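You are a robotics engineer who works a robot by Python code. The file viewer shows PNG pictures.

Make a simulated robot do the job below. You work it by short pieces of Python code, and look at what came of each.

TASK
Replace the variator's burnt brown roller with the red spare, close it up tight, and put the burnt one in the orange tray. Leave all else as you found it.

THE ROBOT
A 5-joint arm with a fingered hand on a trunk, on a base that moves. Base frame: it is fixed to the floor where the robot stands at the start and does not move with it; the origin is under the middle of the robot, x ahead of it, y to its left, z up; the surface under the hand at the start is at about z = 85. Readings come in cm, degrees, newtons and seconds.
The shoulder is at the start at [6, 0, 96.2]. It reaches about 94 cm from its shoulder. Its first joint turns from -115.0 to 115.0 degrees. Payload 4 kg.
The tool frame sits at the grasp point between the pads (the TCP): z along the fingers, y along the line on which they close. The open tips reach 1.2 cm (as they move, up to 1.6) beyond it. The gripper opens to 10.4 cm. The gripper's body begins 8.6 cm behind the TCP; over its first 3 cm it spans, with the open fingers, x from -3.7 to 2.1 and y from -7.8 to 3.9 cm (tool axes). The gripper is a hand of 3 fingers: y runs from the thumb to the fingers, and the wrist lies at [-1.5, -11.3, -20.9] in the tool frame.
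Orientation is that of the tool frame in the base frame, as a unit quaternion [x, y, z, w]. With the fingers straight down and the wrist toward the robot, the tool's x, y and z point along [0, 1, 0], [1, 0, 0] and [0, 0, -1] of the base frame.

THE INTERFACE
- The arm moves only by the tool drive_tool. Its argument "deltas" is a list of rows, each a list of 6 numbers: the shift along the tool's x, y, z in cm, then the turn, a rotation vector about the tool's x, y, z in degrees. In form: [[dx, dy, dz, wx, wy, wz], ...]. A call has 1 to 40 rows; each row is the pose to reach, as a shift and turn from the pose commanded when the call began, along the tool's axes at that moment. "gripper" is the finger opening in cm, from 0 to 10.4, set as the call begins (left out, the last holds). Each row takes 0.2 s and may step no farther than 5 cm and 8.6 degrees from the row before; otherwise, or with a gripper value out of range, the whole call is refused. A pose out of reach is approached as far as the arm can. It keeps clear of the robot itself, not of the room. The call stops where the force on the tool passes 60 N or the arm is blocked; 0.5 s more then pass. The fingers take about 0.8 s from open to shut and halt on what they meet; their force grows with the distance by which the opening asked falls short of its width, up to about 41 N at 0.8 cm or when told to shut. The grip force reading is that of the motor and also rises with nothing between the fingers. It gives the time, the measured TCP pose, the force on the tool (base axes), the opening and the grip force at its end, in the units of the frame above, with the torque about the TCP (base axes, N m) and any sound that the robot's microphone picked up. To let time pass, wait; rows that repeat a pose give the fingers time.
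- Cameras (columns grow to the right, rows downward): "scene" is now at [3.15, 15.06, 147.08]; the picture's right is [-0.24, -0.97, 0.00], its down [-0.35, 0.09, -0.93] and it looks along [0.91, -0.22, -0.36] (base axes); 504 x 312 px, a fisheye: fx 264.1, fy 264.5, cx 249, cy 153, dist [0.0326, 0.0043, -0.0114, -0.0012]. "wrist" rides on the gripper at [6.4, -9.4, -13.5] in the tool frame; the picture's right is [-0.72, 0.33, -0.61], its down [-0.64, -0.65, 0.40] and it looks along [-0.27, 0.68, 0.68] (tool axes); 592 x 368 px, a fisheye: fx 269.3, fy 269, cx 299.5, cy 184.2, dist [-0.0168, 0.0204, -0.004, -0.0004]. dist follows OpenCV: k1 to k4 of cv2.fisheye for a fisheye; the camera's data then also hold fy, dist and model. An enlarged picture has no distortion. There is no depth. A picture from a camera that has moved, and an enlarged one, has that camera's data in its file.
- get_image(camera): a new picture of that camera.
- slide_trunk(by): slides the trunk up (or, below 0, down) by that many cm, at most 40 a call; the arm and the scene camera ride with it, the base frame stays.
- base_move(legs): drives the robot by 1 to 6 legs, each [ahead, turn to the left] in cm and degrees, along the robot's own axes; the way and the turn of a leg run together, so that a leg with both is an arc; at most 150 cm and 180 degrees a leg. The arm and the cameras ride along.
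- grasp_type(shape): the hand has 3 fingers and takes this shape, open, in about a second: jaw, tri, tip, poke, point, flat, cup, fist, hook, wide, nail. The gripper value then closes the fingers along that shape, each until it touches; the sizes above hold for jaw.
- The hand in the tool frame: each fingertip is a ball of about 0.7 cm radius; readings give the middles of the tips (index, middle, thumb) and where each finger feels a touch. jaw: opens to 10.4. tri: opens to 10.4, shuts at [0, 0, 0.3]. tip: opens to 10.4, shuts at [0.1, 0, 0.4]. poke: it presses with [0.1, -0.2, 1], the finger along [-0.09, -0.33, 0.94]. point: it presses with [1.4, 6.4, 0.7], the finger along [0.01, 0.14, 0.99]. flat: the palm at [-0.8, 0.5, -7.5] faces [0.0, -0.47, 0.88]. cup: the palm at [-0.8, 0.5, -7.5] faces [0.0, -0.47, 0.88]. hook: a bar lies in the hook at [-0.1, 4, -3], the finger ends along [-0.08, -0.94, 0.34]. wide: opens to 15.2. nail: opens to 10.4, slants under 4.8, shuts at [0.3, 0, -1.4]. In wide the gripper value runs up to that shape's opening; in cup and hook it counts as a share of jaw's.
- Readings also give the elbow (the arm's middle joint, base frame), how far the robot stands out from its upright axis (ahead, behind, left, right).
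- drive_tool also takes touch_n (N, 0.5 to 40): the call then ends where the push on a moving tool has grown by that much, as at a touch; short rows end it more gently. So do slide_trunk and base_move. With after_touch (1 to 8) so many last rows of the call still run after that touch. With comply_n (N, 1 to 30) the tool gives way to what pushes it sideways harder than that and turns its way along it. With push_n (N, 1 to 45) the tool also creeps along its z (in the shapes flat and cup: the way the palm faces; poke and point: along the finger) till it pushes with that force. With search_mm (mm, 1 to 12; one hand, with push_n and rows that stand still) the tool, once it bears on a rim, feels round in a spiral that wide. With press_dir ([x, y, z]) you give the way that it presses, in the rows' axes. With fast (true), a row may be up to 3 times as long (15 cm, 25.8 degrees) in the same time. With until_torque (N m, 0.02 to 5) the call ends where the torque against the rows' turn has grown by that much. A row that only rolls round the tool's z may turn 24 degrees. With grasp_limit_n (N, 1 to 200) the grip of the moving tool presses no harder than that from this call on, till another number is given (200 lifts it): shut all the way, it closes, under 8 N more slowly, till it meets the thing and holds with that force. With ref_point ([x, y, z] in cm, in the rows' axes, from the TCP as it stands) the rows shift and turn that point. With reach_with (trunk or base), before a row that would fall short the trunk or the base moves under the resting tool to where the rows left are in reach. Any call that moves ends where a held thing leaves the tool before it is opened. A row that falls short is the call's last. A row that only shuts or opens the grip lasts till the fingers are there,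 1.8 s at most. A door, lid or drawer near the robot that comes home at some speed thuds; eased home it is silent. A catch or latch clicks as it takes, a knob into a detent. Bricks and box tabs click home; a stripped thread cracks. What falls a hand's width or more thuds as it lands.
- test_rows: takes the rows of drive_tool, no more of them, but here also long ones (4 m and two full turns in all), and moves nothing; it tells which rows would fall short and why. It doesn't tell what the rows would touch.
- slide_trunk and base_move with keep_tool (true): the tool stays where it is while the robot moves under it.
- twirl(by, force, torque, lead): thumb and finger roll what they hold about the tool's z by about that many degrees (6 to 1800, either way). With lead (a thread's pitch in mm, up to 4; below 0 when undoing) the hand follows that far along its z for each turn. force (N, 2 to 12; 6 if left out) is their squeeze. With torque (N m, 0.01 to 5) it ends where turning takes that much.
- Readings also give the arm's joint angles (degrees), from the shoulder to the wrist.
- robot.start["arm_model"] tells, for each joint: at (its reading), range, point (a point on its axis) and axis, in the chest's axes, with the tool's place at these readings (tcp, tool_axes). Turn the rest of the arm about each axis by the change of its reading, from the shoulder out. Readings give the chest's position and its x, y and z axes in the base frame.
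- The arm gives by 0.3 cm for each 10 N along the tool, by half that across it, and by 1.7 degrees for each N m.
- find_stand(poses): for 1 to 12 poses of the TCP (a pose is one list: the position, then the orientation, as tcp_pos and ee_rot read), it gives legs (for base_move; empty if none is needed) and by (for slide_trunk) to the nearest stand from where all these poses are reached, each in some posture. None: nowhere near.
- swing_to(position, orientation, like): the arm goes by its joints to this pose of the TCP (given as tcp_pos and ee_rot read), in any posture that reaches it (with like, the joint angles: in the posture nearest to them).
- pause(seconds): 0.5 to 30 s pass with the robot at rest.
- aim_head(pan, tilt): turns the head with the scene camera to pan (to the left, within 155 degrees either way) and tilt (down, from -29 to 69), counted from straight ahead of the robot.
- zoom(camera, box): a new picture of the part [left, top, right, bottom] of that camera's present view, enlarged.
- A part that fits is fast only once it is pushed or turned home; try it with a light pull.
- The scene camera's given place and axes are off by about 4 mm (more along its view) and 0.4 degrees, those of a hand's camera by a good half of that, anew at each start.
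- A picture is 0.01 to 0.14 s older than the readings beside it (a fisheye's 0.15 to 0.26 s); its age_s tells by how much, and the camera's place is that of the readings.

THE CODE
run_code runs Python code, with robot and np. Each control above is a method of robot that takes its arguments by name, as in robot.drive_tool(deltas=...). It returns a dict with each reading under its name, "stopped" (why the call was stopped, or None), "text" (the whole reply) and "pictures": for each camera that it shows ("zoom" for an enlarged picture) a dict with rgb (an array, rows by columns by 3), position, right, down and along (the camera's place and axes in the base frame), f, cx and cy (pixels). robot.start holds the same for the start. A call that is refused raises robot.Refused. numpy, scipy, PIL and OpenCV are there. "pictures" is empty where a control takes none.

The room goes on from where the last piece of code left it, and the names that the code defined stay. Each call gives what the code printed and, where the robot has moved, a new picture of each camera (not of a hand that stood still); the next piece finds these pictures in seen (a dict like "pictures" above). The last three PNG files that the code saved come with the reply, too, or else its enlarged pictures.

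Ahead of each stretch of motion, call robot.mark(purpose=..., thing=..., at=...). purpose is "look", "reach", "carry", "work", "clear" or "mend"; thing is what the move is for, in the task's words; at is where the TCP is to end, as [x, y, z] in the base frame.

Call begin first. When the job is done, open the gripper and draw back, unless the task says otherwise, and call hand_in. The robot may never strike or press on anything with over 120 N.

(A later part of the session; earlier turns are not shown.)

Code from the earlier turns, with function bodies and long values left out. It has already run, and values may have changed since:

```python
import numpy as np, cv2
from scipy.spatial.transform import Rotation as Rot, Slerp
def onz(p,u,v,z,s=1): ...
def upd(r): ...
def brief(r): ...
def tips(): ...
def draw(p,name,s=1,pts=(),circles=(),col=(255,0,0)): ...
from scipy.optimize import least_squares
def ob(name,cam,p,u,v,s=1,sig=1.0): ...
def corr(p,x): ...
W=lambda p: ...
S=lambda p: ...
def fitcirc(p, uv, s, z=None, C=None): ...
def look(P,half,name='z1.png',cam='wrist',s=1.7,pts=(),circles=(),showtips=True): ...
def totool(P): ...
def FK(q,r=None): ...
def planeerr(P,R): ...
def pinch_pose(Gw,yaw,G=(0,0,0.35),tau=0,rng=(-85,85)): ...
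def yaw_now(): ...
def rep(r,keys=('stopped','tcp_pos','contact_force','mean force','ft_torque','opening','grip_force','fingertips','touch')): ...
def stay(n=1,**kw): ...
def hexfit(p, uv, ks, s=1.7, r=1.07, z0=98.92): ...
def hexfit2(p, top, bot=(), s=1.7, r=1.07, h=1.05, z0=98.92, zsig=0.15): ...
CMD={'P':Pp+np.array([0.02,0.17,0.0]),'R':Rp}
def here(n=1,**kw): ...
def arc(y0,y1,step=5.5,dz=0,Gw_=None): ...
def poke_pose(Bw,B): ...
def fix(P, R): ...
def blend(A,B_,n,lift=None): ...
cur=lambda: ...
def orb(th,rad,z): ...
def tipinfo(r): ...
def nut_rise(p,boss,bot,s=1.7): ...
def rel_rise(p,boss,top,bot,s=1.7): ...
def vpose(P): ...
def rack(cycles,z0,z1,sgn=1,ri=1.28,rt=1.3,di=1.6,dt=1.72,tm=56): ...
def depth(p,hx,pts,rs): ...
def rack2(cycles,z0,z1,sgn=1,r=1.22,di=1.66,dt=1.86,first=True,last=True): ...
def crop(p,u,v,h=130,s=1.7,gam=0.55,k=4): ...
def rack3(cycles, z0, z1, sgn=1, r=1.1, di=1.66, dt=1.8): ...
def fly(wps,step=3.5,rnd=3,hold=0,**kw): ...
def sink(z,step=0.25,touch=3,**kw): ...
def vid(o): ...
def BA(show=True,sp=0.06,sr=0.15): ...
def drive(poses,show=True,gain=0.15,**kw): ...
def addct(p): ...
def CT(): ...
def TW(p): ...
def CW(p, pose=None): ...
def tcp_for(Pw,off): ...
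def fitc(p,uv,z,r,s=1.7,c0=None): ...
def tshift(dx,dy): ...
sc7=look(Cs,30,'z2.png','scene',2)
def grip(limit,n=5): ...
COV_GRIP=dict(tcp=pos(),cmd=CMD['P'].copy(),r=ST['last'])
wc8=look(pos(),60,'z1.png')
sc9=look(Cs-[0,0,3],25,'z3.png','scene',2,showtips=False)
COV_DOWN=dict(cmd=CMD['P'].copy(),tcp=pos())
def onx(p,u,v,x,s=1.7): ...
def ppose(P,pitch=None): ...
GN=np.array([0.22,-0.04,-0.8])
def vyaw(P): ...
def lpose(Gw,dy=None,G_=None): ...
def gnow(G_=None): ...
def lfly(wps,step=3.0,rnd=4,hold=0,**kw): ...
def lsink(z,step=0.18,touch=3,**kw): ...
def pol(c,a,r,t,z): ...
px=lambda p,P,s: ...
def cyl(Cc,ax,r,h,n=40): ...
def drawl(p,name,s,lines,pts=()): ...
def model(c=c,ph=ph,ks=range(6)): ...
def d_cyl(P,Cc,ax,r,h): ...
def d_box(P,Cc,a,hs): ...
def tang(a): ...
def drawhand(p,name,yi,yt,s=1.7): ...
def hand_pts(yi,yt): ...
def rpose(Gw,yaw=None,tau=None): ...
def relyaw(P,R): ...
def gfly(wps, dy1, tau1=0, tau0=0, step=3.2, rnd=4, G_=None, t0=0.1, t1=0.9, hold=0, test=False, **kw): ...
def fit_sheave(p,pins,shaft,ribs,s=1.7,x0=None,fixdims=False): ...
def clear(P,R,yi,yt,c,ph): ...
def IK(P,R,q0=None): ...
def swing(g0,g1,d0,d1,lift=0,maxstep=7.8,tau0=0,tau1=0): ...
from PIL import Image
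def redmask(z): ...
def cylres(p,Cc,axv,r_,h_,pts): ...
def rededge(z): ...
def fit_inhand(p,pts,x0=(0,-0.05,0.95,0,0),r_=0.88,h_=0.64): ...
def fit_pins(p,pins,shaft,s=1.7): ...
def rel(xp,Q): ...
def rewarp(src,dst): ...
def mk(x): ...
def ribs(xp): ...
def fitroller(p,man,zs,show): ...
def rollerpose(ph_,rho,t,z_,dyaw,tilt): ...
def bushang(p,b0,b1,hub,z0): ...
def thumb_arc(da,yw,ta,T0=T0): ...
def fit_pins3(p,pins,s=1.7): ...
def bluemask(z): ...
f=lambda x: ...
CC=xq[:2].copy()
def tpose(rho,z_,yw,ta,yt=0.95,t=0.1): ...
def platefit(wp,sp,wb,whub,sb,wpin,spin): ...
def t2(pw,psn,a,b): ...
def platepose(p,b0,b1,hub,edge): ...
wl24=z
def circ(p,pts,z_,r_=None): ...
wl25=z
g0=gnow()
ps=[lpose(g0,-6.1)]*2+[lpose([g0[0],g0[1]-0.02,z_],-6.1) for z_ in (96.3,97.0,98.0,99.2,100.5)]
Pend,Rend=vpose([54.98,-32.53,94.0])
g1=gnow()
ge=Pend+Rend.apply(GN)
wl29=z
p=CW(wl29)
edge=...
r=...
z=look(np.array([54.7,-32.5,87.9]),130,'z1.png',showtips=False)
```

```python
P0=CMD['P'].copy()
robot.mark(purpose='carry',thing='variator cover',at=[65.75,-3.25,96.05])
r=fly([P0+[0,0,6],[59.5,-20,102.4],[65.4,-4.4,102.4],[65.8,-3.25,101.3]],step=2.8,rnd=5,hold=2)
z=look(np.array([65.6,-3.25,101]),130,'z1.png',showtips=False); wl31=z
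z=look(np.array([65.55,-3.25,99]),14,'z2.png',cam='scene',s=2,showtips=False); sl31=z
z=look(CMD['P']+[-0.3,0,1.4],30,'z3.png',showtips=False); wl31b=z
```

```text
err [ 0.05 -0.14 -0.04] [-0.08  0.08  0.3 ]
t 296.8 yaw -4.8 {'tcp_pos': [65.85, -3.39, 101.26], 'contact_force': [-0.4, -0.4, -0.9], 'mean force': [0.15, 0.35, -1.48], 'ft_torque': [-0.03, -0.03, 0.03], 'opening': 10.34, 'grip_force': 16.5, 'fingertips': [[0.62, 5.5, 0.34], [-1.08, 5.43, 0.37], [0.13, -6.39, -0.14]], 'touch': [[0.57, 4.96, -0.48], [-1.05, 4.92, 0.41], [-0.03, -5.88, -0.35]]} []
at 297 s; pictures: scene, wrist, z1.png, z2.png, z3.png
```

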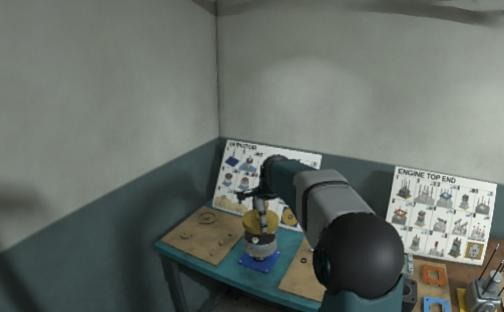

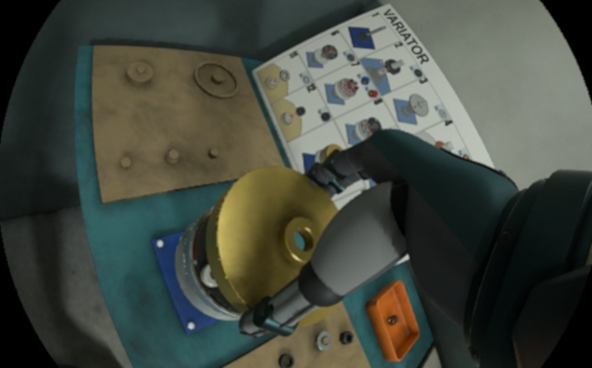

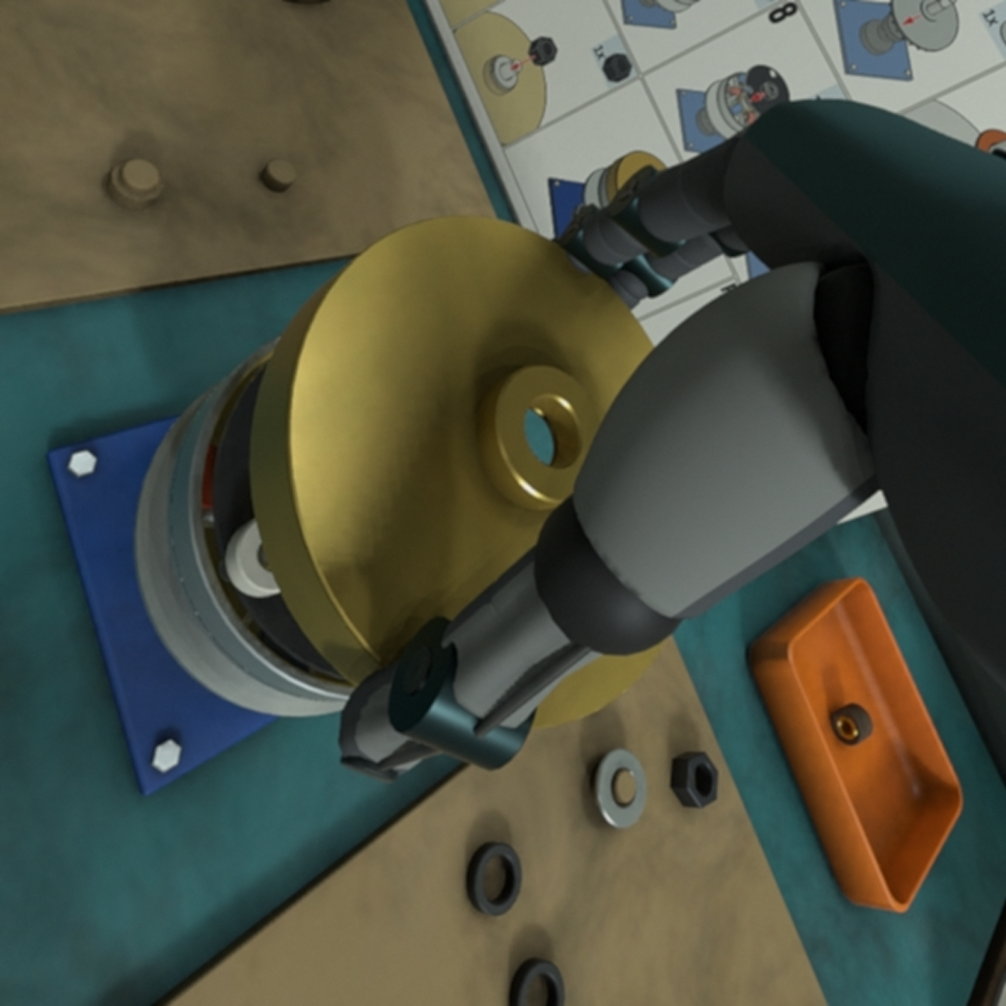

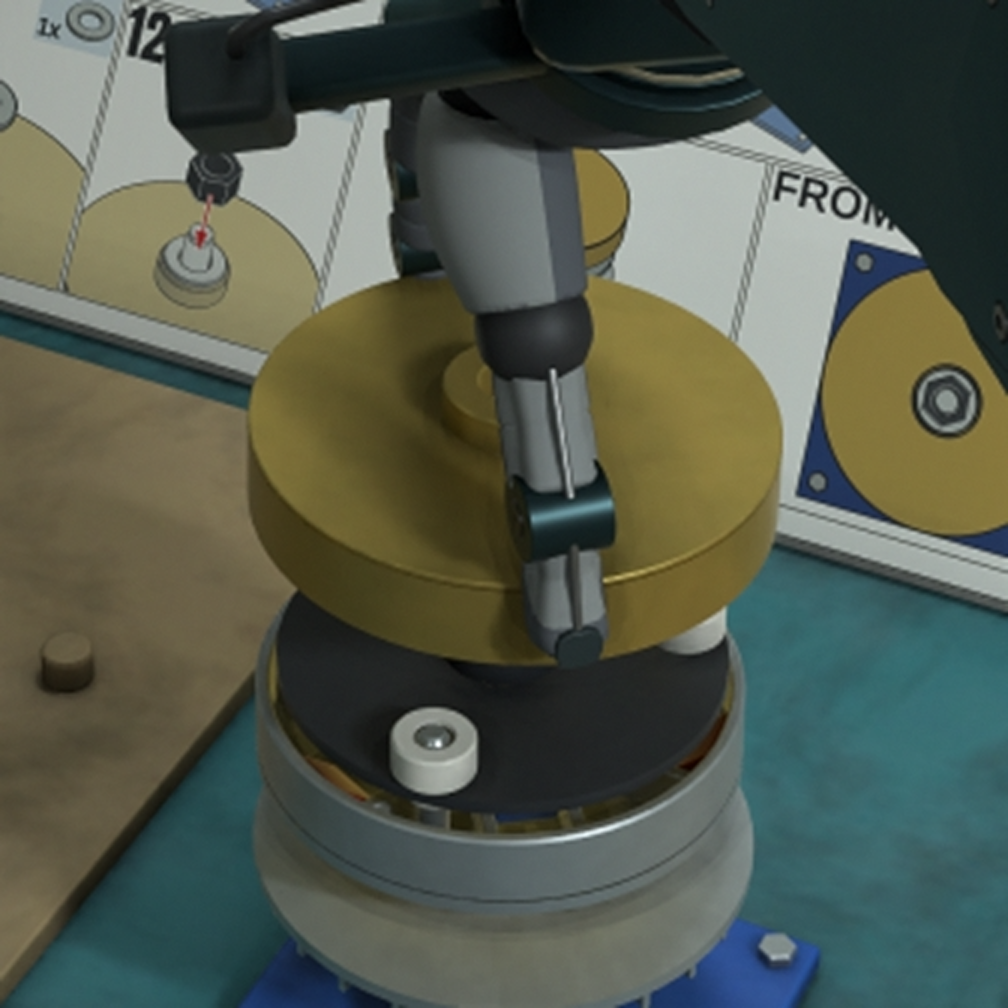

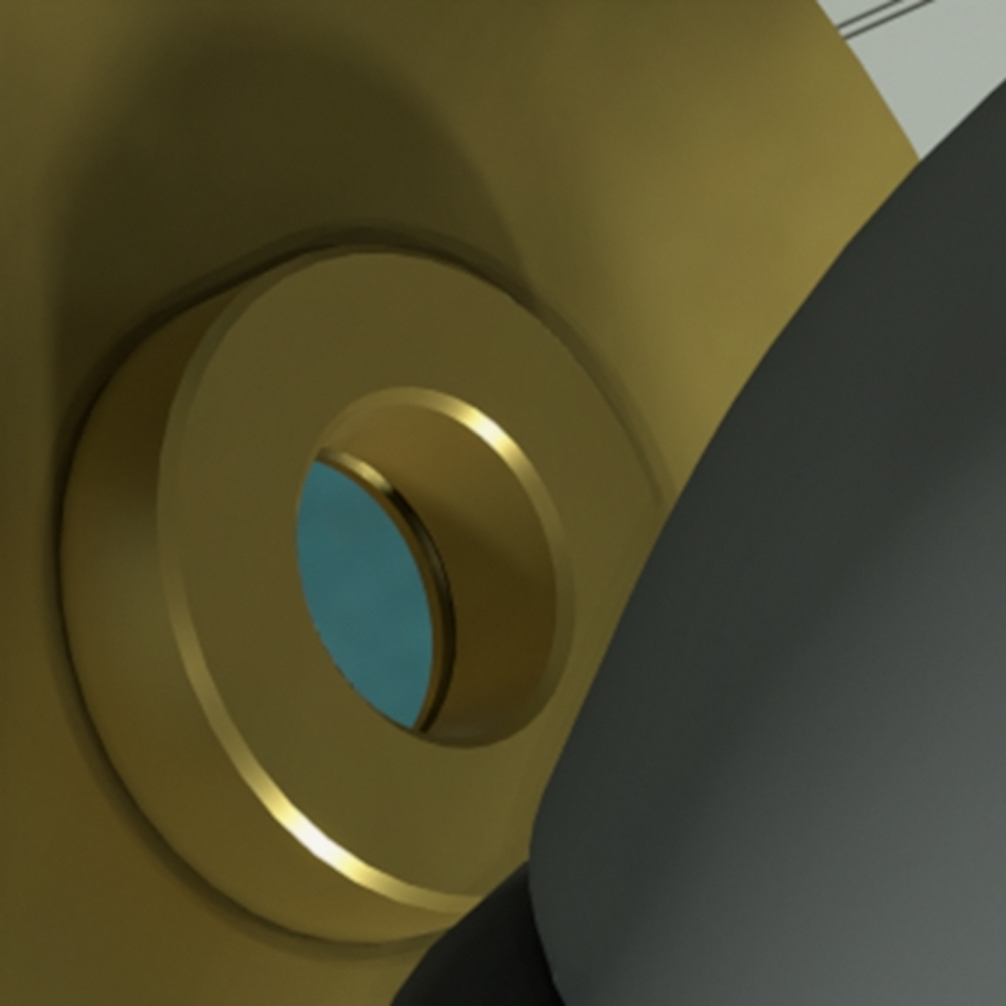

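```python
def circ(p,pts,z_,r_=None,s=1.7):
    Q=np.array([onz(p,u,v,z_,s)[:2] for u,v in pts]); m=Q.mean(0)
    A=np.c_[2*Q,np.ones(len(Q))]; k=np.linalg.lstsq(A,(Q**2).sum(1),rcond=None)[0]; x0=[k[0],k[1],np.sqrt(k[2]+k[0]**2+k[1]**2)]
    if r_ is None: o=least_squares(lambda x:np.linalg.norm(Q-x[:2],axis=1)-x[2],x0)
    else: o=least_squares(lambda x:np.linalg.norm(Q-x[:2],axis=1)-r_,x0[:2])
    return o.x,np.abs(o.fun).max().round(3)
p=CW(wl31); zc=CMD['P'][2]; print(CMD['P'])
edge=[(290,440),(300,345),(335,278),(390,233),(460,216),(530,229),(600,276),(655,340),(300,545),(335,630),(372,678),(560,725),(620,690),(660,640)]
for dz in (0.5,0.7,0.9): print(dz,circ(p,edge,zc+dz),circ(CW(wl31b),[(297,535),(312,455),(355,402),(410,386),(470,405),(530,465),(566,545),(576,620),(560,695),(515,738),(455,746),(385,712),(325,640)],zc+dz+0.7))
psn=S(sl31)
for zt in (101.8,102.0,102.2): print(zt,circ(psn,[(248,432),(262,365),(320,305),(400,279),(620,288),(710,330),(765,385),(783,440),(765,500),(700,555),(620,581),(480,587),(380,562),(290,505)],zt,s=2))
print('pin1',onz(psn,433,735,96.33,2), 'blue bolts',onz(p,83,463,85.9,1.7),onz(p,166,756,85.9,1.7),onz(CW(wl25),161,899,85.9,1.7))
print(onz(CW(wl24),66,473,85.9,1.7),onz(CW(wl24),222,838,85.9,1.7))
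```

```text
[ 65.81  -3.27 101.29]
0.5 (array([65.27, -3.2 ,  5.44]), np.float64(0.232)) (array([65.38, -3.38,  0.8 ]), np.float64(0.022))
0.7 (array([65.14, -3.09,  5.36]), np.float64(0.229)) (array([65.24, -3.26,  0.79]), np.float64(0.022))
0.9 (array([65.01, -2.97,  5.27]), np.float64(0.225)) (array([65.1 , -3.13,  0.77]), np.float64(0.022))
101.8 (array([64.83, -3.1 ,  5.47]), np.float64(0.221))
102.0 (array([64.56, -3.02,  5.44]), np.float64(0.221))
102.2 (array([64.28, -2.94,  5.42]), np.float64(0.22))
pin1 [62.34 -0.8  96.33] blue bolts [65.1   3.35 85.9 ] [58.94 -3.71 85.9 ] [59.58 -6.17 85.9 ]
[65.2   2.49 85.9 ] [59.43 -5.77 85.9 ]
at 297 s; pictures: none, as the robot has not moved
```

```python
def goldmask(z):
    im=cv2.GaussianBlur(z['rgb'],(0,0),0.8).astype(float); return ((im[...,2]<0.56*im[...,0])&(im[...,1]>0.75*im[...,0])&(im[...,0]>45)).astype(np.uint8)
def outline(z,s,excl):
    m=cv2.morphologyEx(goldmask(z),cv2.MORPH_OPEN,np.ones((3,3)))
    cs=np.concatenate([c_[:,0,:] for c_ in cv2.findContours(m,cv2.RETR_EXTERNAL,cv2.CHAIN_APPROX_NONE)[0] if len(c_)>80]).astype(float)
    H=cv2.convexHull(cs.astype(np.float32)); d=np.array([cv2.pointPolygonTest(H,(u,v),True) for u,v in cs]); cs=cs[d<1.2]
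    for (a,b,c_,d_) in excl: cs=cs[~((cs[:,0]*s>a)&(cs[:,0]*s<c_)&(cs[:,1]*s>b)&(cs[:,1]*s<d_))]
    return cs[::3]
def goldmask_box(z,box,s):
    q=dict(z); im=z['rgb'].copy(); 
    for a,b,c_,d_ in box: im[int(b/s):int(d_/s),int(a/s):int(c_/s)]=0
    q['rgb']=im; return q
ow=outline(goldmask_box(wl31,[(0,0,1006,205),(0,0,235,1006),(690,0,1006,1006),(0,745,1006,1006)],1.7),1.7,[(540,205,700,360),(330,660,545,745)])
os_=outline(goldmask_box(sl31,[(0,0,1008,270),(0,0,240,1008),(795,0,1008,1008),(0,680,1008,1008),(0,0,330,290),(770,0,1008,380)],2),2,[(380,260,640,292),(520,640,620,680),(760,360,790,395)])
def covres(x,p,pts):
    n_=Rot.from_rotvec([x[3],x[4],0]).apply([0,0,1.]); return cylres(p,x[:3]-n_*x[6]/2,n_,x[5],x[6]/2,pts)
for nm,p_,pts in (('wrist',CW(wl31),ow),('wristW',W(wl31),ow),('scene',S(sl31),os_)):
    f=lambda x: np.r_[covres(np.r_[x,5.42,2.1],p_,pts)]
    if nm=='scene': f=lambda x: np.r_[covres(np.r_[x,5.42,2.1],p_,pts),(x[2]-zfit)*300]
    o=least_squares(f,[65.3,-3.2,101.9,0,0],jac=lambda x:np.array([(f(x+e*0.004)-f(x-e*0.004))/0.008 for e in np.eye(5)]).T,loss='soft_l1'); x=o.x; zfit=x[2]
    print(nm,x[:3],np.degrees(x[3:]),np.abs(o.fun).mean().round(2))
    n_=Rot.from_rotvec([x[3],x[4],0]).apply([0,0,1.])
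    if nm!='wristW': drawl(p_,'z1.png' if nm=='wrist' else 'z2.png',1.7 if nm=='wrist' else 2,[Rot.from_rotvec([x[3],x[4],0]).apply(L)+x[:3] for L in cyl([0,0,-1.05],[0,0,1],5.42,1.05,90)+cyl([0,0,0.35],[0,0,1],1.45,0.35)+cyl([0,0,0.35],[0,0,1],0.78,0.35)])
```

```text
wrist [ 65.36  -3.34 101.73] [ 1.44 -2.7 ] 0.96
wristW [ 65.3   -3.3  101.53] [ 1.45 -2.69] 0.97
scene [ 65.3   -3.29 101.53] [ 1.18 -6.58] 0.41
at 297 s; pictures: z1.png, z2.png
```

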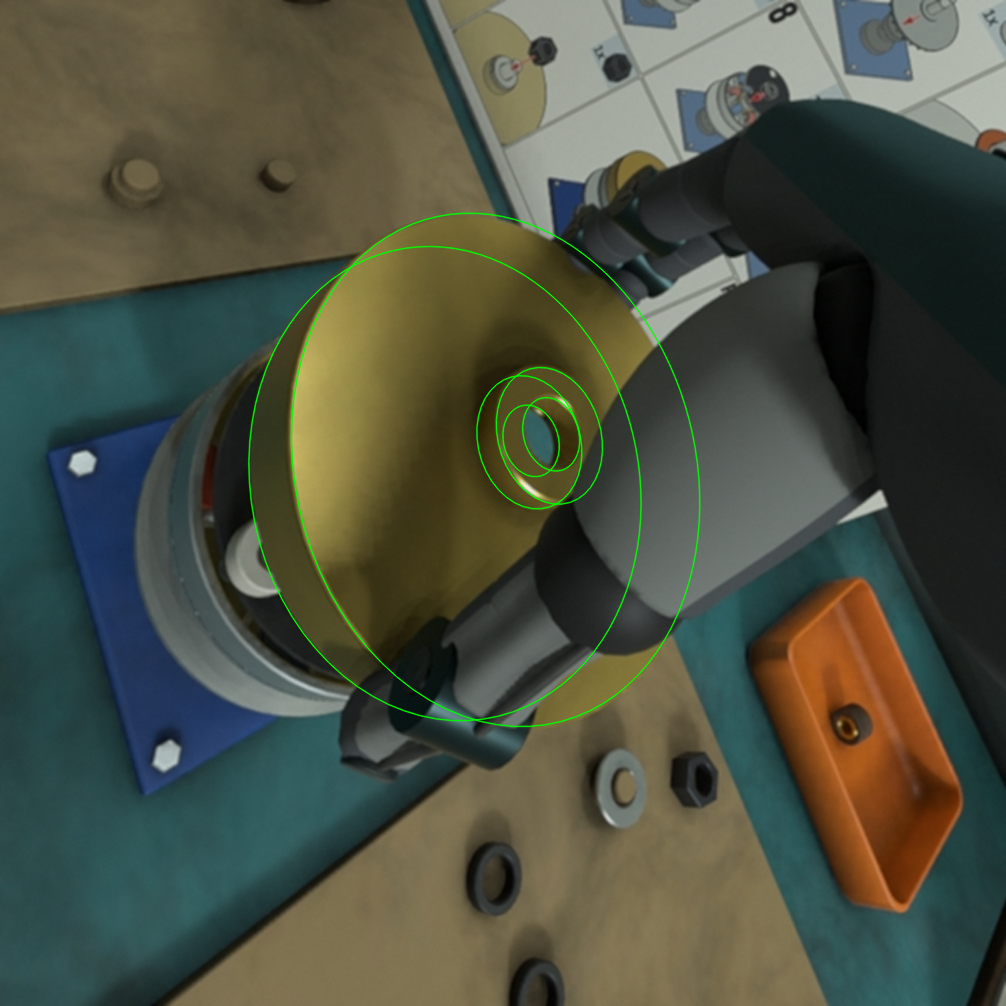

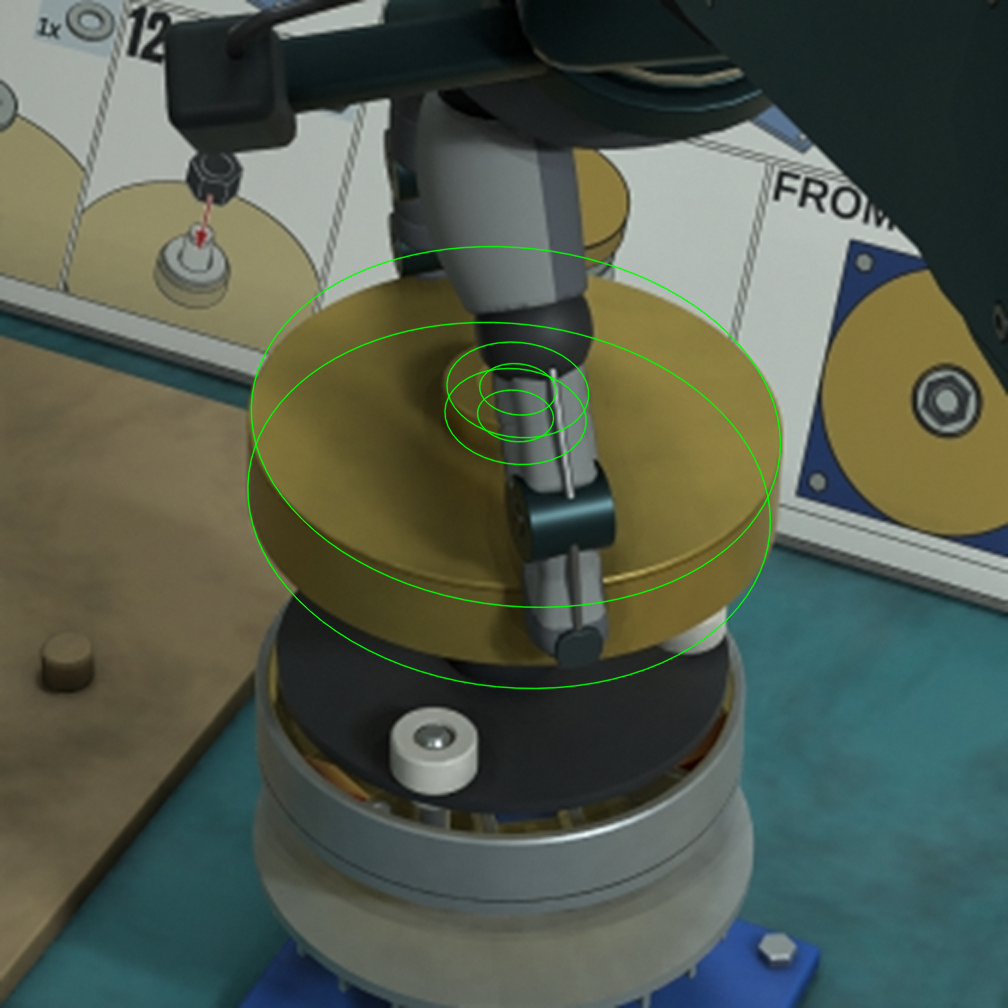

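```python
tx,ty=66.1,-3.22
ps=[vpose([66.0,-3.24,100.9])]+[vpose([tx,ty,z_]) for z_ in (100.4,99.9,99.5,99.2,98.95,98.7,98.45,98.2,98.0,98.0,98.0)]
r=drive(ps,touch_n=3,gain=0.1)
z=look(CMD['P']+[-0.4,0,1.0],34,'z1.png',showtips=False); wl32b=z
z=look(np.array([65.55,-3.25,98]),14,'z2.png',cam='scene',s=2,showtips=False); sl32=z
```

```text
err [-0.17 -0.13  0.1 ] [-0.08  0.08  0.35]
t 299.4 yaw -4.8 {'tcp_pos': [65.93, -3.35, 98.1], 'contact_force': [-0.2, 0.5, -1.4], 'mean force': [0.12, -0.2, -1.05], 'ft_torque': [0.0, 0.0, -0.01], 'opening': 10.34, 'grip_force': 16.5, 'fingertips': [[0.62, 5.5, 0.34], [-1.08, 5.43, 0.37], [0.02, -6.39, -0.14]], 'touch': [[0.58, 4.97, -0.41], [-1.08, 4.9, 0.48], [-0.01, -5.96, -0.3]]} []
at 299 s; pictures: scene, wrist, z1.png, z2.png
```

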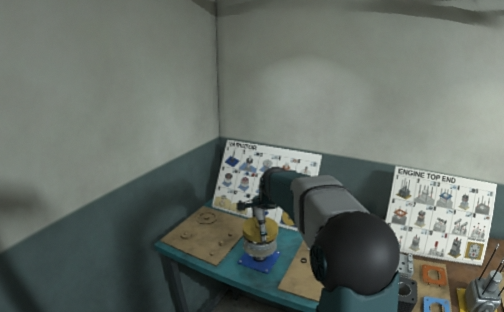

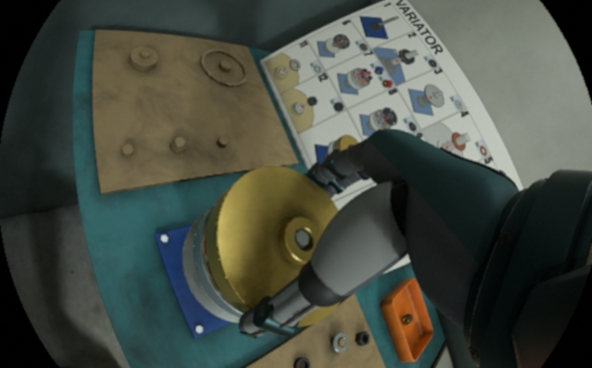

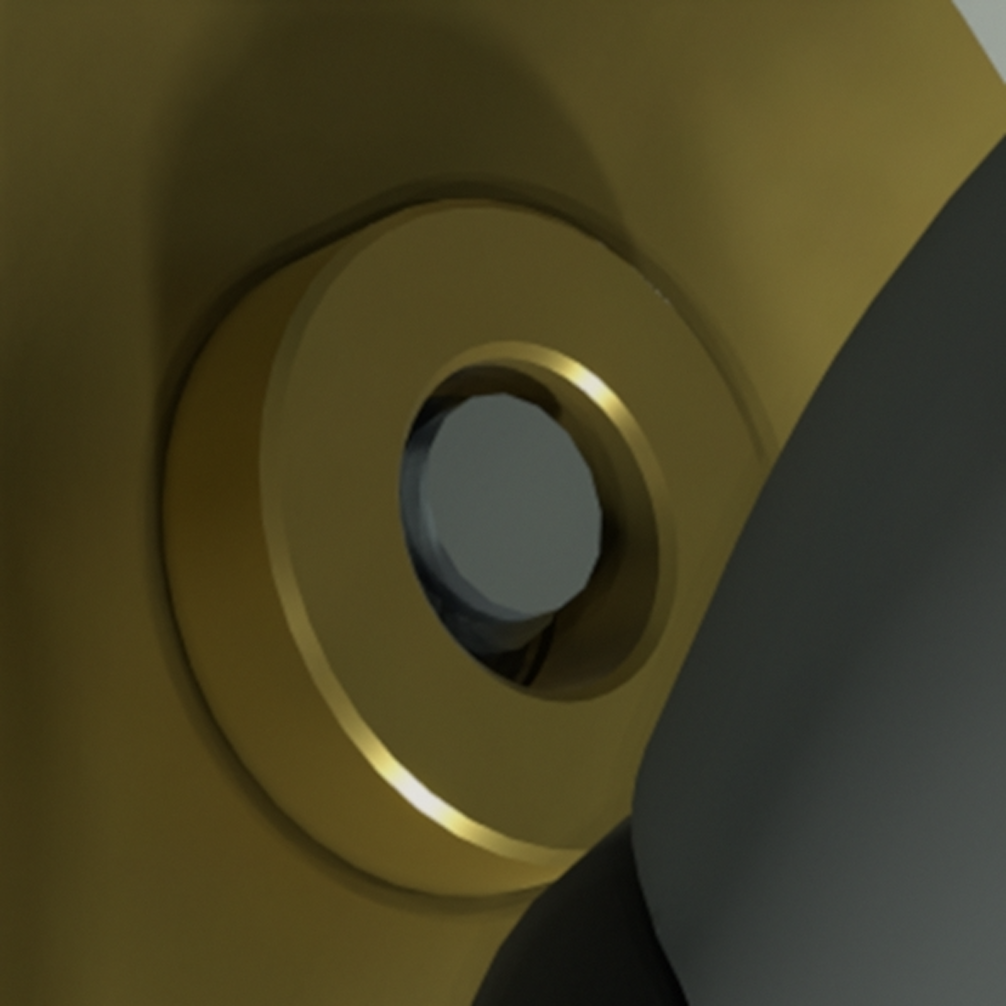

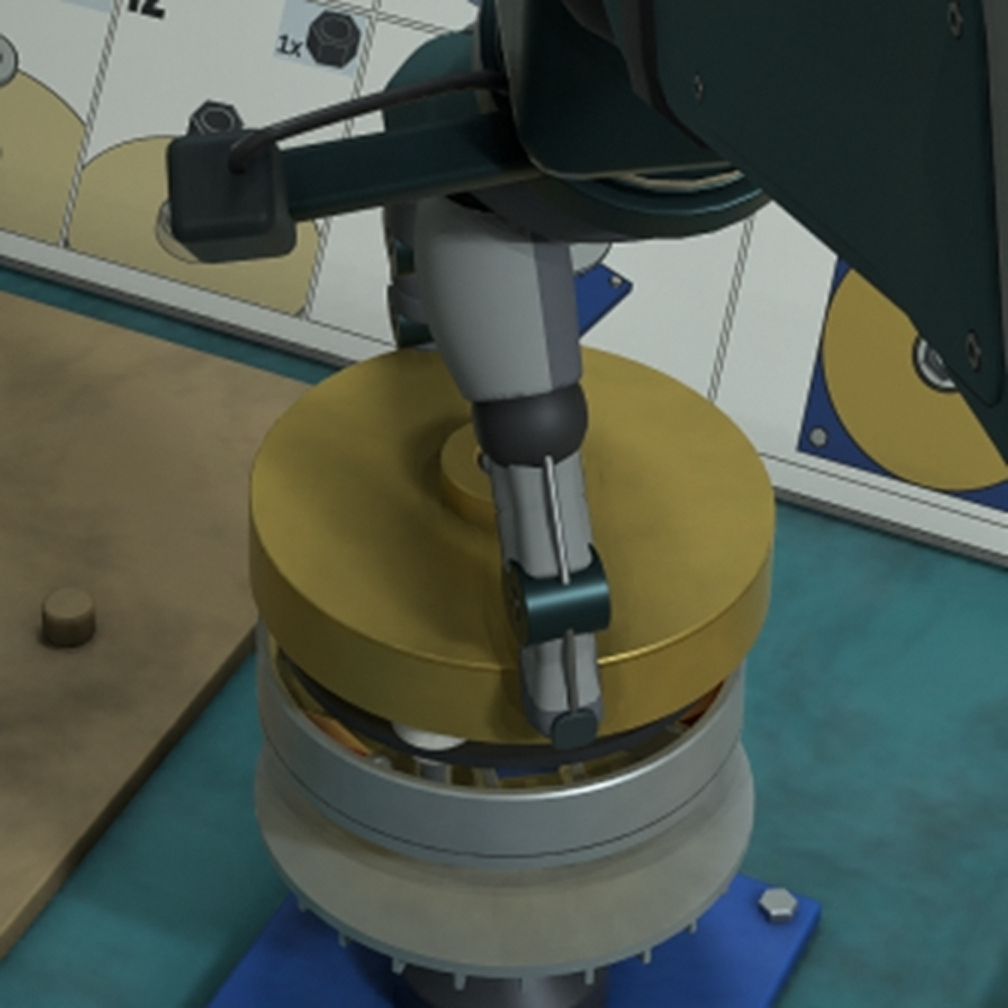

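```python
p=CW(wl32b); print(CMD['P'])
sh=[(500,394),(545,410),(585,455),(602,520),(592,575),(555,612),(515,620),(465,592),(428,535),(421,475),(445,418)]
bo=[(399,490),(413,415),(455,360),(515,341),(575,360),(635,420),(670,500),(678,570),(662,650),(620,692),(560,702),(490,668),(428,598)]
for zs_ in (99.1,99.17): print('shaft',zs_,circ(p,sh,zs_))
for dz in (1.15,1.25,1.35): print('bore',dz,circ(p,bo,CMD['P'][2]+dz))
psn=S(sl32); print(px(psn,np.array([65.57,-3.22,98.4]),2), (249+776)/2)
```

```text
[66.08 -3.23 98.01]
shaft 99.1 (array([65.69, -3.24,  0.52]), np.float64(0.017))
shaft 99.17 (array([65.64, -3.2 ,  0.51]), np.float64(0.017))
bore 1.15 (array([65.69, -3.37,  0.81]), np.float64(0.018))
bore 1.25 (array([65.62, -3.31,  0.8 ]), np.float64(0.018))
bore 1.35 (array([65.55, -3.25,  0.79]), np.float64(0.017))
[506.75 489.76] 512.5
at 299 s; pictures: none, as the robot has not moved
```

```python
tx,ty=66.08,-3.11
ps=[vpose([tx,ty,z_]) for z_ in (97.9,97.65,97.4,97.2,97.0,96.8,96.62,96.46,96.32,96.18,96.05,95.92,95.8)]
r=drive(ps,touch_n=4,gain=0.1)
z=look(CMD['P']+[-0.4,0,1.3],45,'z1.png',showtips=False); wl33b=z
z=look(np.array([65.55,-3.25,97]),14,'z2.png',cam='scene',s=2,showtips=False); sl33=z
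```

```text
cmd [66.08 -3.11 97.05]
t 301.2 yaw -4.3 {'stopped': "stopped in row 7: the force on the tool changed by as much as was asked; the commanded pose now lies on the row's line, as far along as the tool got", 'tcp_pos': [66.06, -3.1, 97.05], 'contact_force': [-0.6, -0.4, -2.0], 'ft_torque': [0.03, -0.03, -0.01], 'opening': 10.33, 'grip_force': 15.9, 'fingertips': [[0.62, 5.42, 0.45], [-1.08, 5.43, 0.37], [-0.13, -6.5, -0.07]], 'touch': [[0.69, 4.9, -0.44], [-1.09, 4.84, 0.44], [-0.17, -5.95, -0.3]]} []
at 301 s; pictures: scene, wrist, z1.png, z2.png
```

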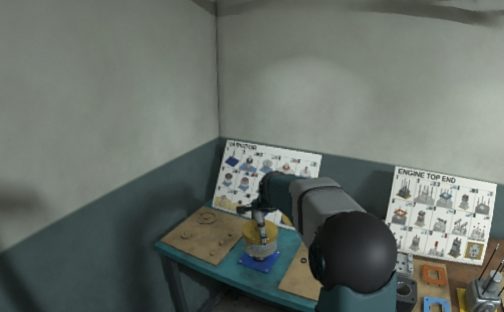

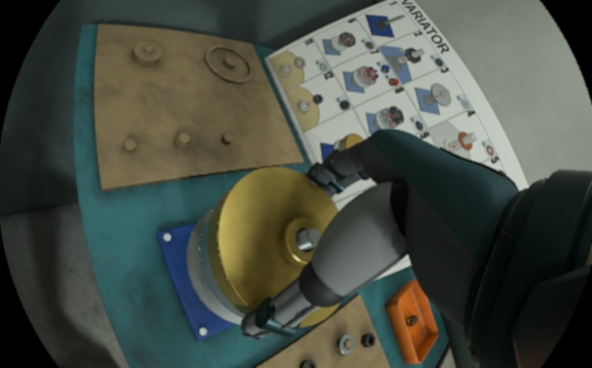

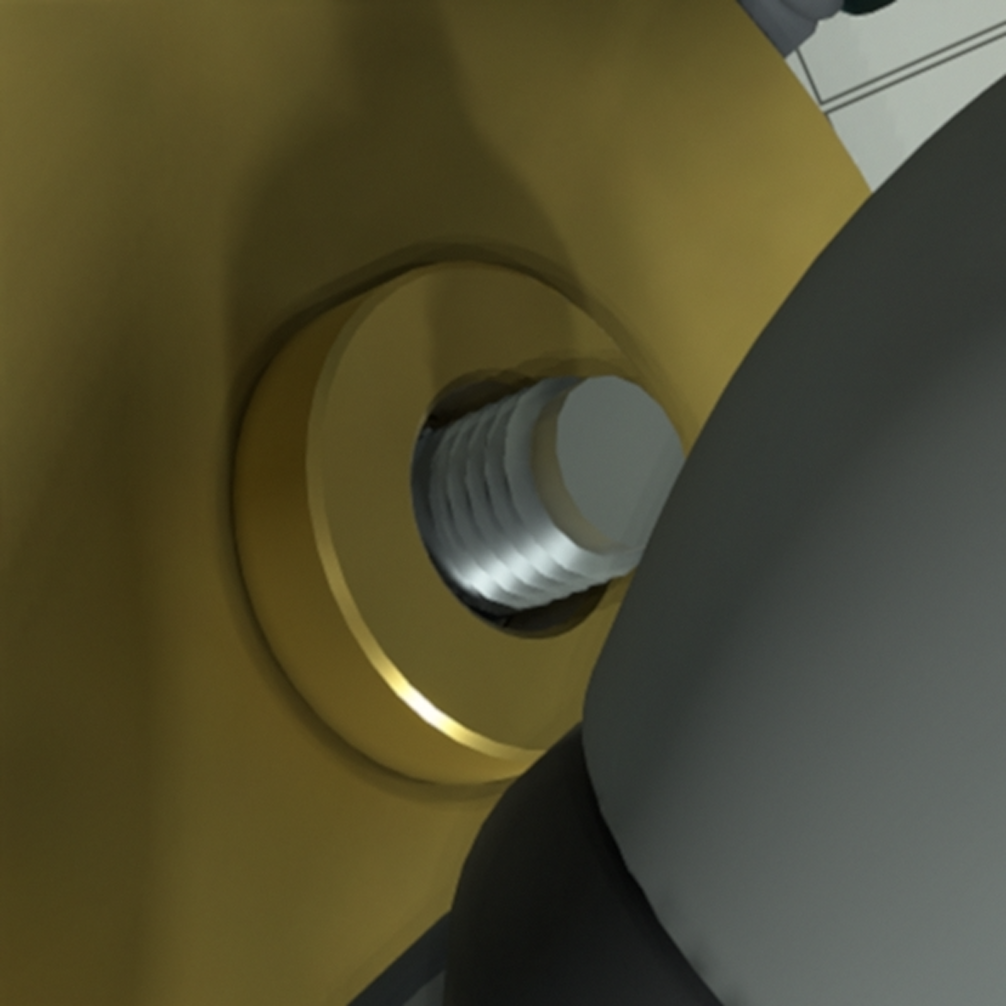

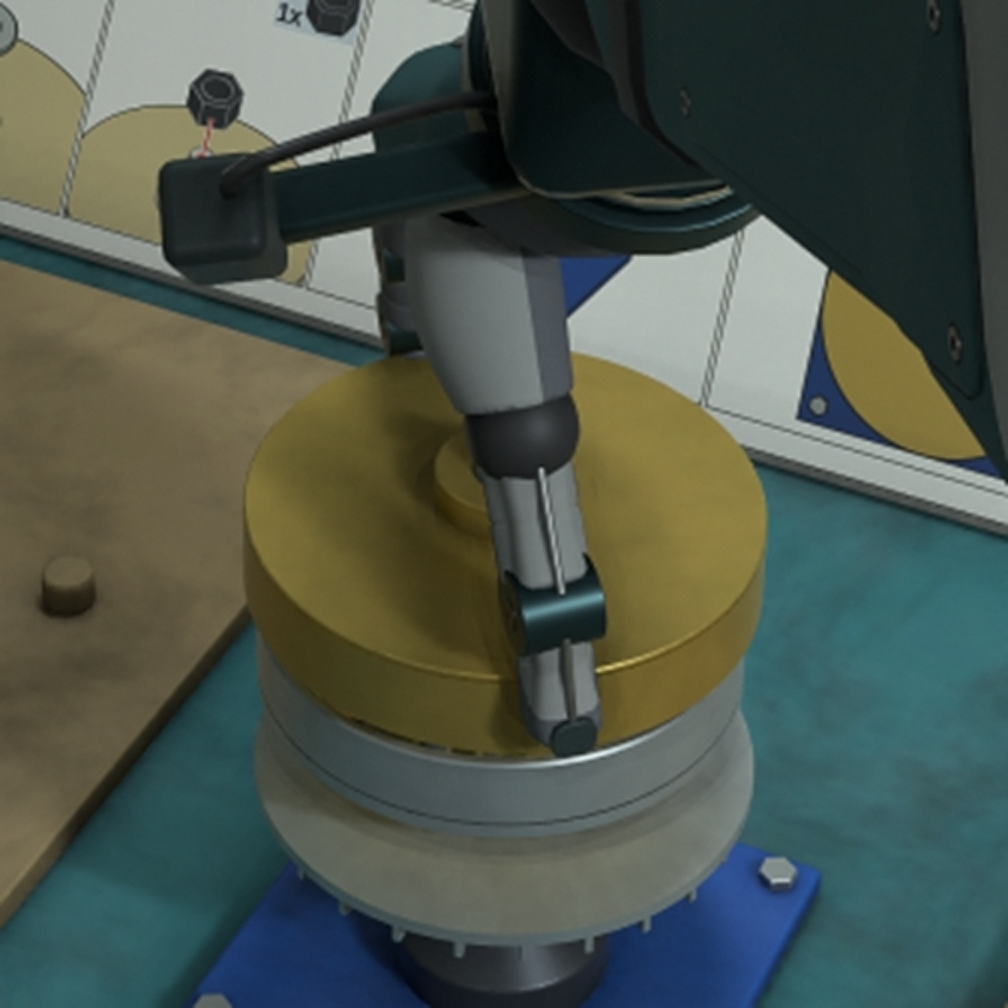

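```python
z=look(CMD['P']+[-0.4,0,1.3],26,None); wl33c=z
Image.fromarray(cv2.resize(np.clip(255*(z['rgb']/255.)**0.6*1.2,0,255).astype(np.uint8),None,fx=1.7,fy=1.7,interpolation=cv2.INTER_CUBIC)).save('z1.png')
p=CW(wl33b)
sh=[(612,376),(645,388),(674,420),(580,387),(560,415),(556,455),(570,502),(598,537),(628,551)]
bo=[(412,480),(420,428),(450,385),(490,369),(425,545),(465,603),(520,637),(570,631),(600,603)]
for zs_ in (99.1,99.17,99.25): print('shaft',zs_,circ(p,sh,zs_))
for dz in (1.1,1.2,1.3): print('bore',dz,circ(p,bo,CMD['P'][2]+dz))
psn=S(sl33); print(px(psn,np.array([65.57,-3.22,97.5]),2), (244+767)/2)
draw(sc9,'z2.png',2)
```

```text
shaft 99.1 (array([65.68, -3.39,  0.52]), np.float64(0.01))
shaft 99.17 (array([65.63, -3.34,  0.52]), np.float64(0.01))
shaft 99.25 (array([65.57, -3.29,  0.51]), np.float64(0.01))
bore 1.1 (array([65.7 , -3.36,  0.8 ]), np.float64(0.01))
bore 1.2 (array([65.63, -3.3 ,  0.8 ]), np.float64(0.01))
bore 1.3 (array([65.56, -3.24,  0.79]), np.float64(0.01))
[506.01 493.65] 505.5
at 301 s; pictures: z1.png, z2.png
```

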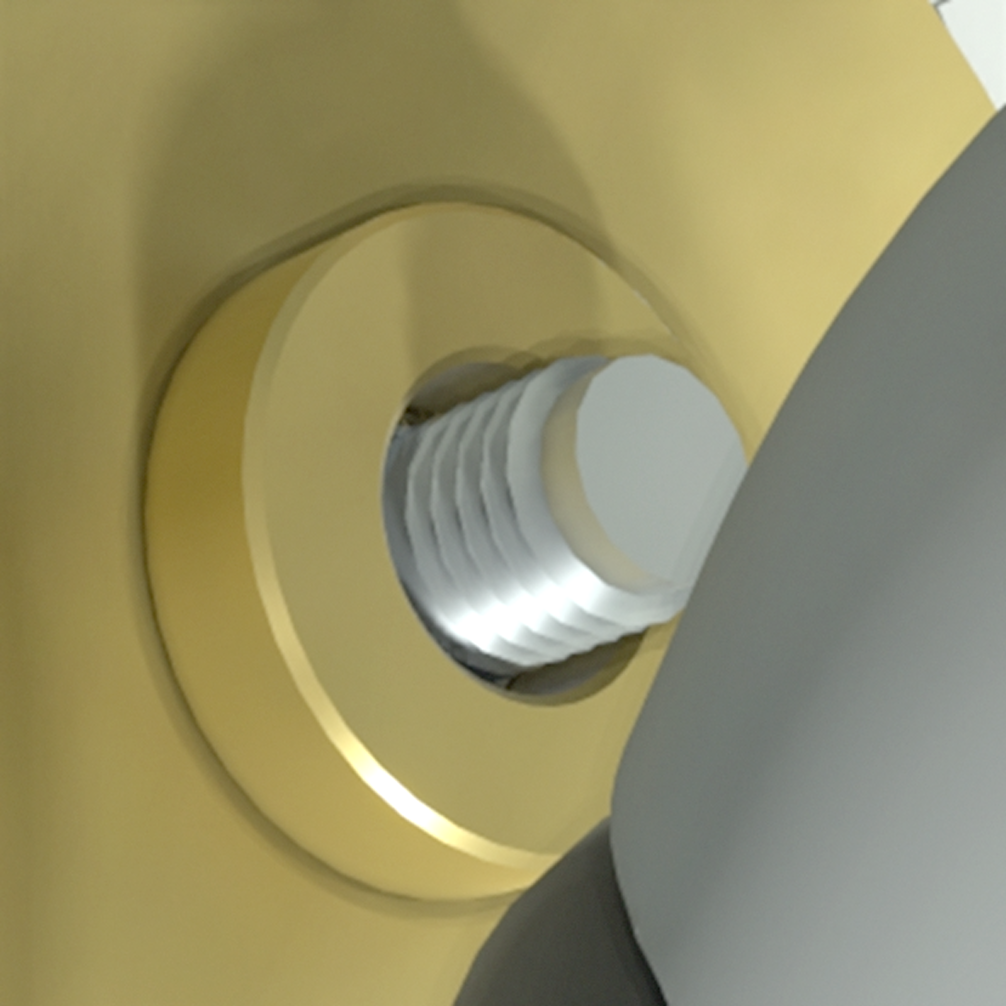

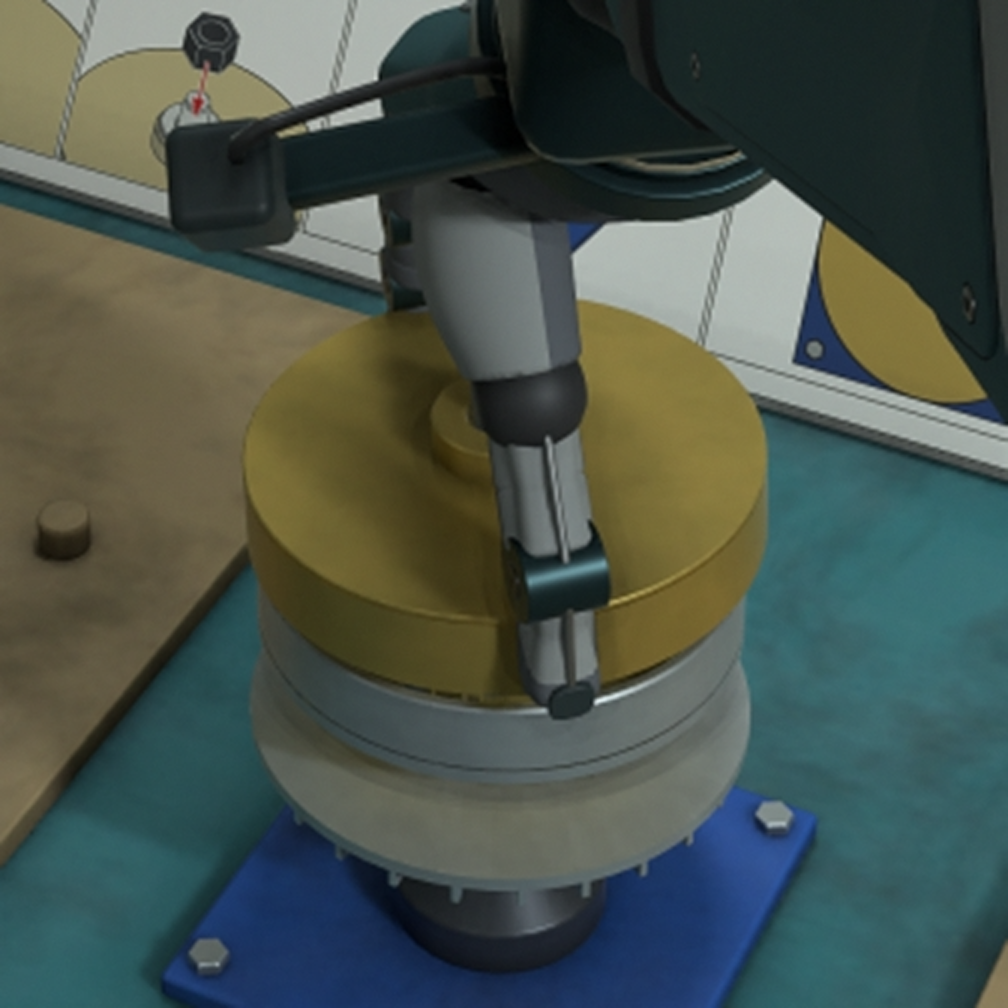

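```python
tx,ty=66.04,-3.14
ps=[vpose([tx,ty,z_]) for z_ in (97.0,96.85,96.7,96.55,96.4,96.25,96.1,95.95,95.8)]
r=drive(ps,touch_n=5,gain=0.1)
z=look(CMD['P']+[-0.4,0,1.3],45,'z1.png',showtips=False); wl34b=z
z=look(np.array([65.55,-3.25,97]),14,'z2.png',cam='scene',s=2,showtips=False); sl34=z
```

```text
cmd [66.04 -3.14 96.48]
t 303.3 yaw -4.3 {'stopped': "stopped in row 8: the force on the tool changed by as much as was asked; the commanded pose now lies on the row's line, as far along as the tool got", 'tcp_pos': [65.96, -3.03, 96.48], 'contact_force': [0.3, -1.9, 0.1], 'ft_torque': [0.03, 0.04, 0.01], 'opening': 10.22, 'grip_force': 15.9, 'fingertips': [[0.64, 5.46, 0.33], [-1.08, 5.43, 0.37], [0.03, -6.43, 0.01]], 'touch': [[0.62, 4.88, -0.36], [-1.07, 4.91, 0.38], [0.06, -5.91, -0.17]]} []
at 303 s; pictures: scene, wrist, z1.png, z2.png
```

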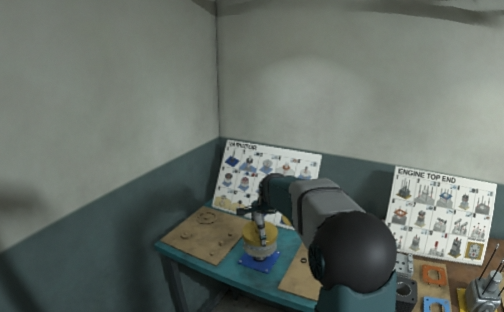

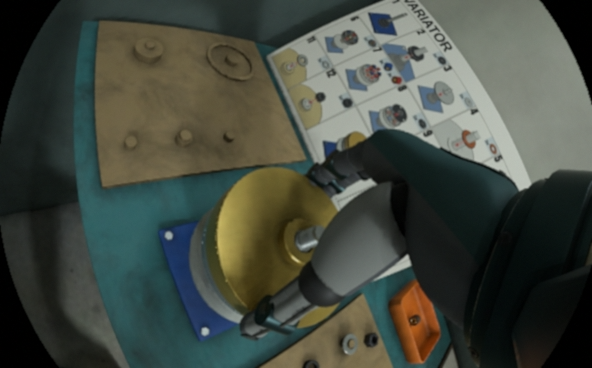

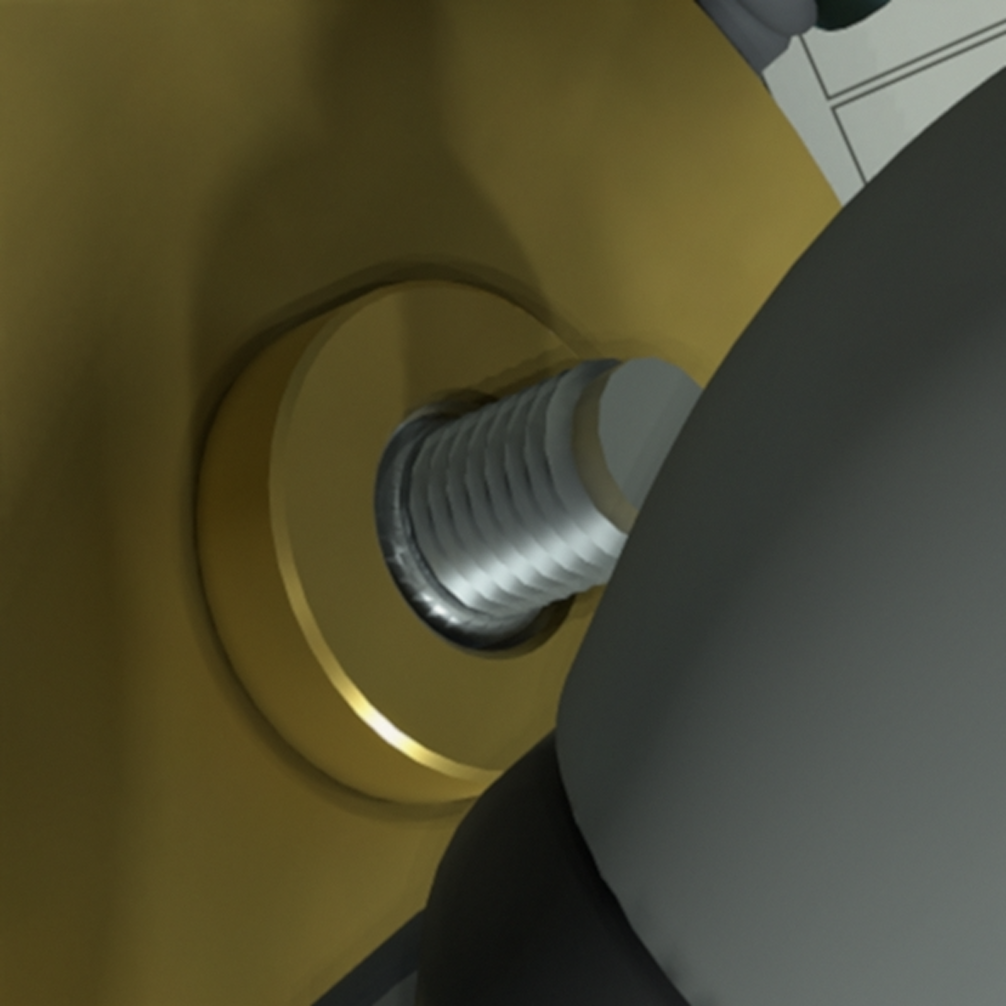

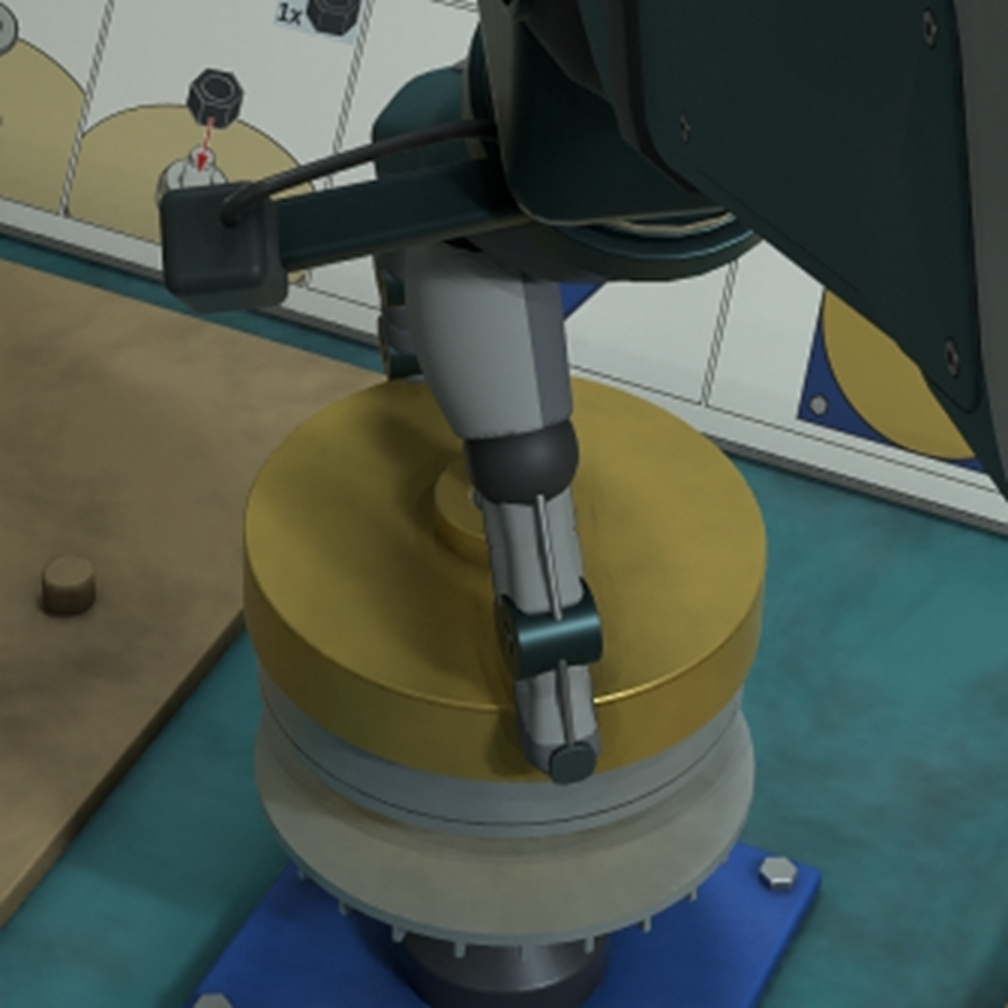

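```python
def rew_cam(src,dst): return rewarp(src,dst)
def edges_over(src,dst,name,s):
    A=rewarp(src,dst); ea=cv2.Canny(cv2.GaussianBlur(A,(0,0),1.0),25,60)
    im=cv2.resize(dst['rgb'],None,fx=s,fy=s,interpolation=cv2.INTER_CUBIC); e=cv2.resize(ea,None,fx=s,fy=s,interpolation=cv2.INTER_NEAREST)>0
    im[e]=(0.5*im[e]+[127,0,127]).astype(np.uint8); Image.fromarray(im).save(name)
print(sc7['position'],sl34['position'])
edges_over(sc7,sl34,'z1.png',2)
draw(wc8,'z2.png',1.7)
```

```text
[  3.16  15.08 147.08] [  3.17  15.05 147.09]
at 303 s; pictures: z1.png, z2.png
```

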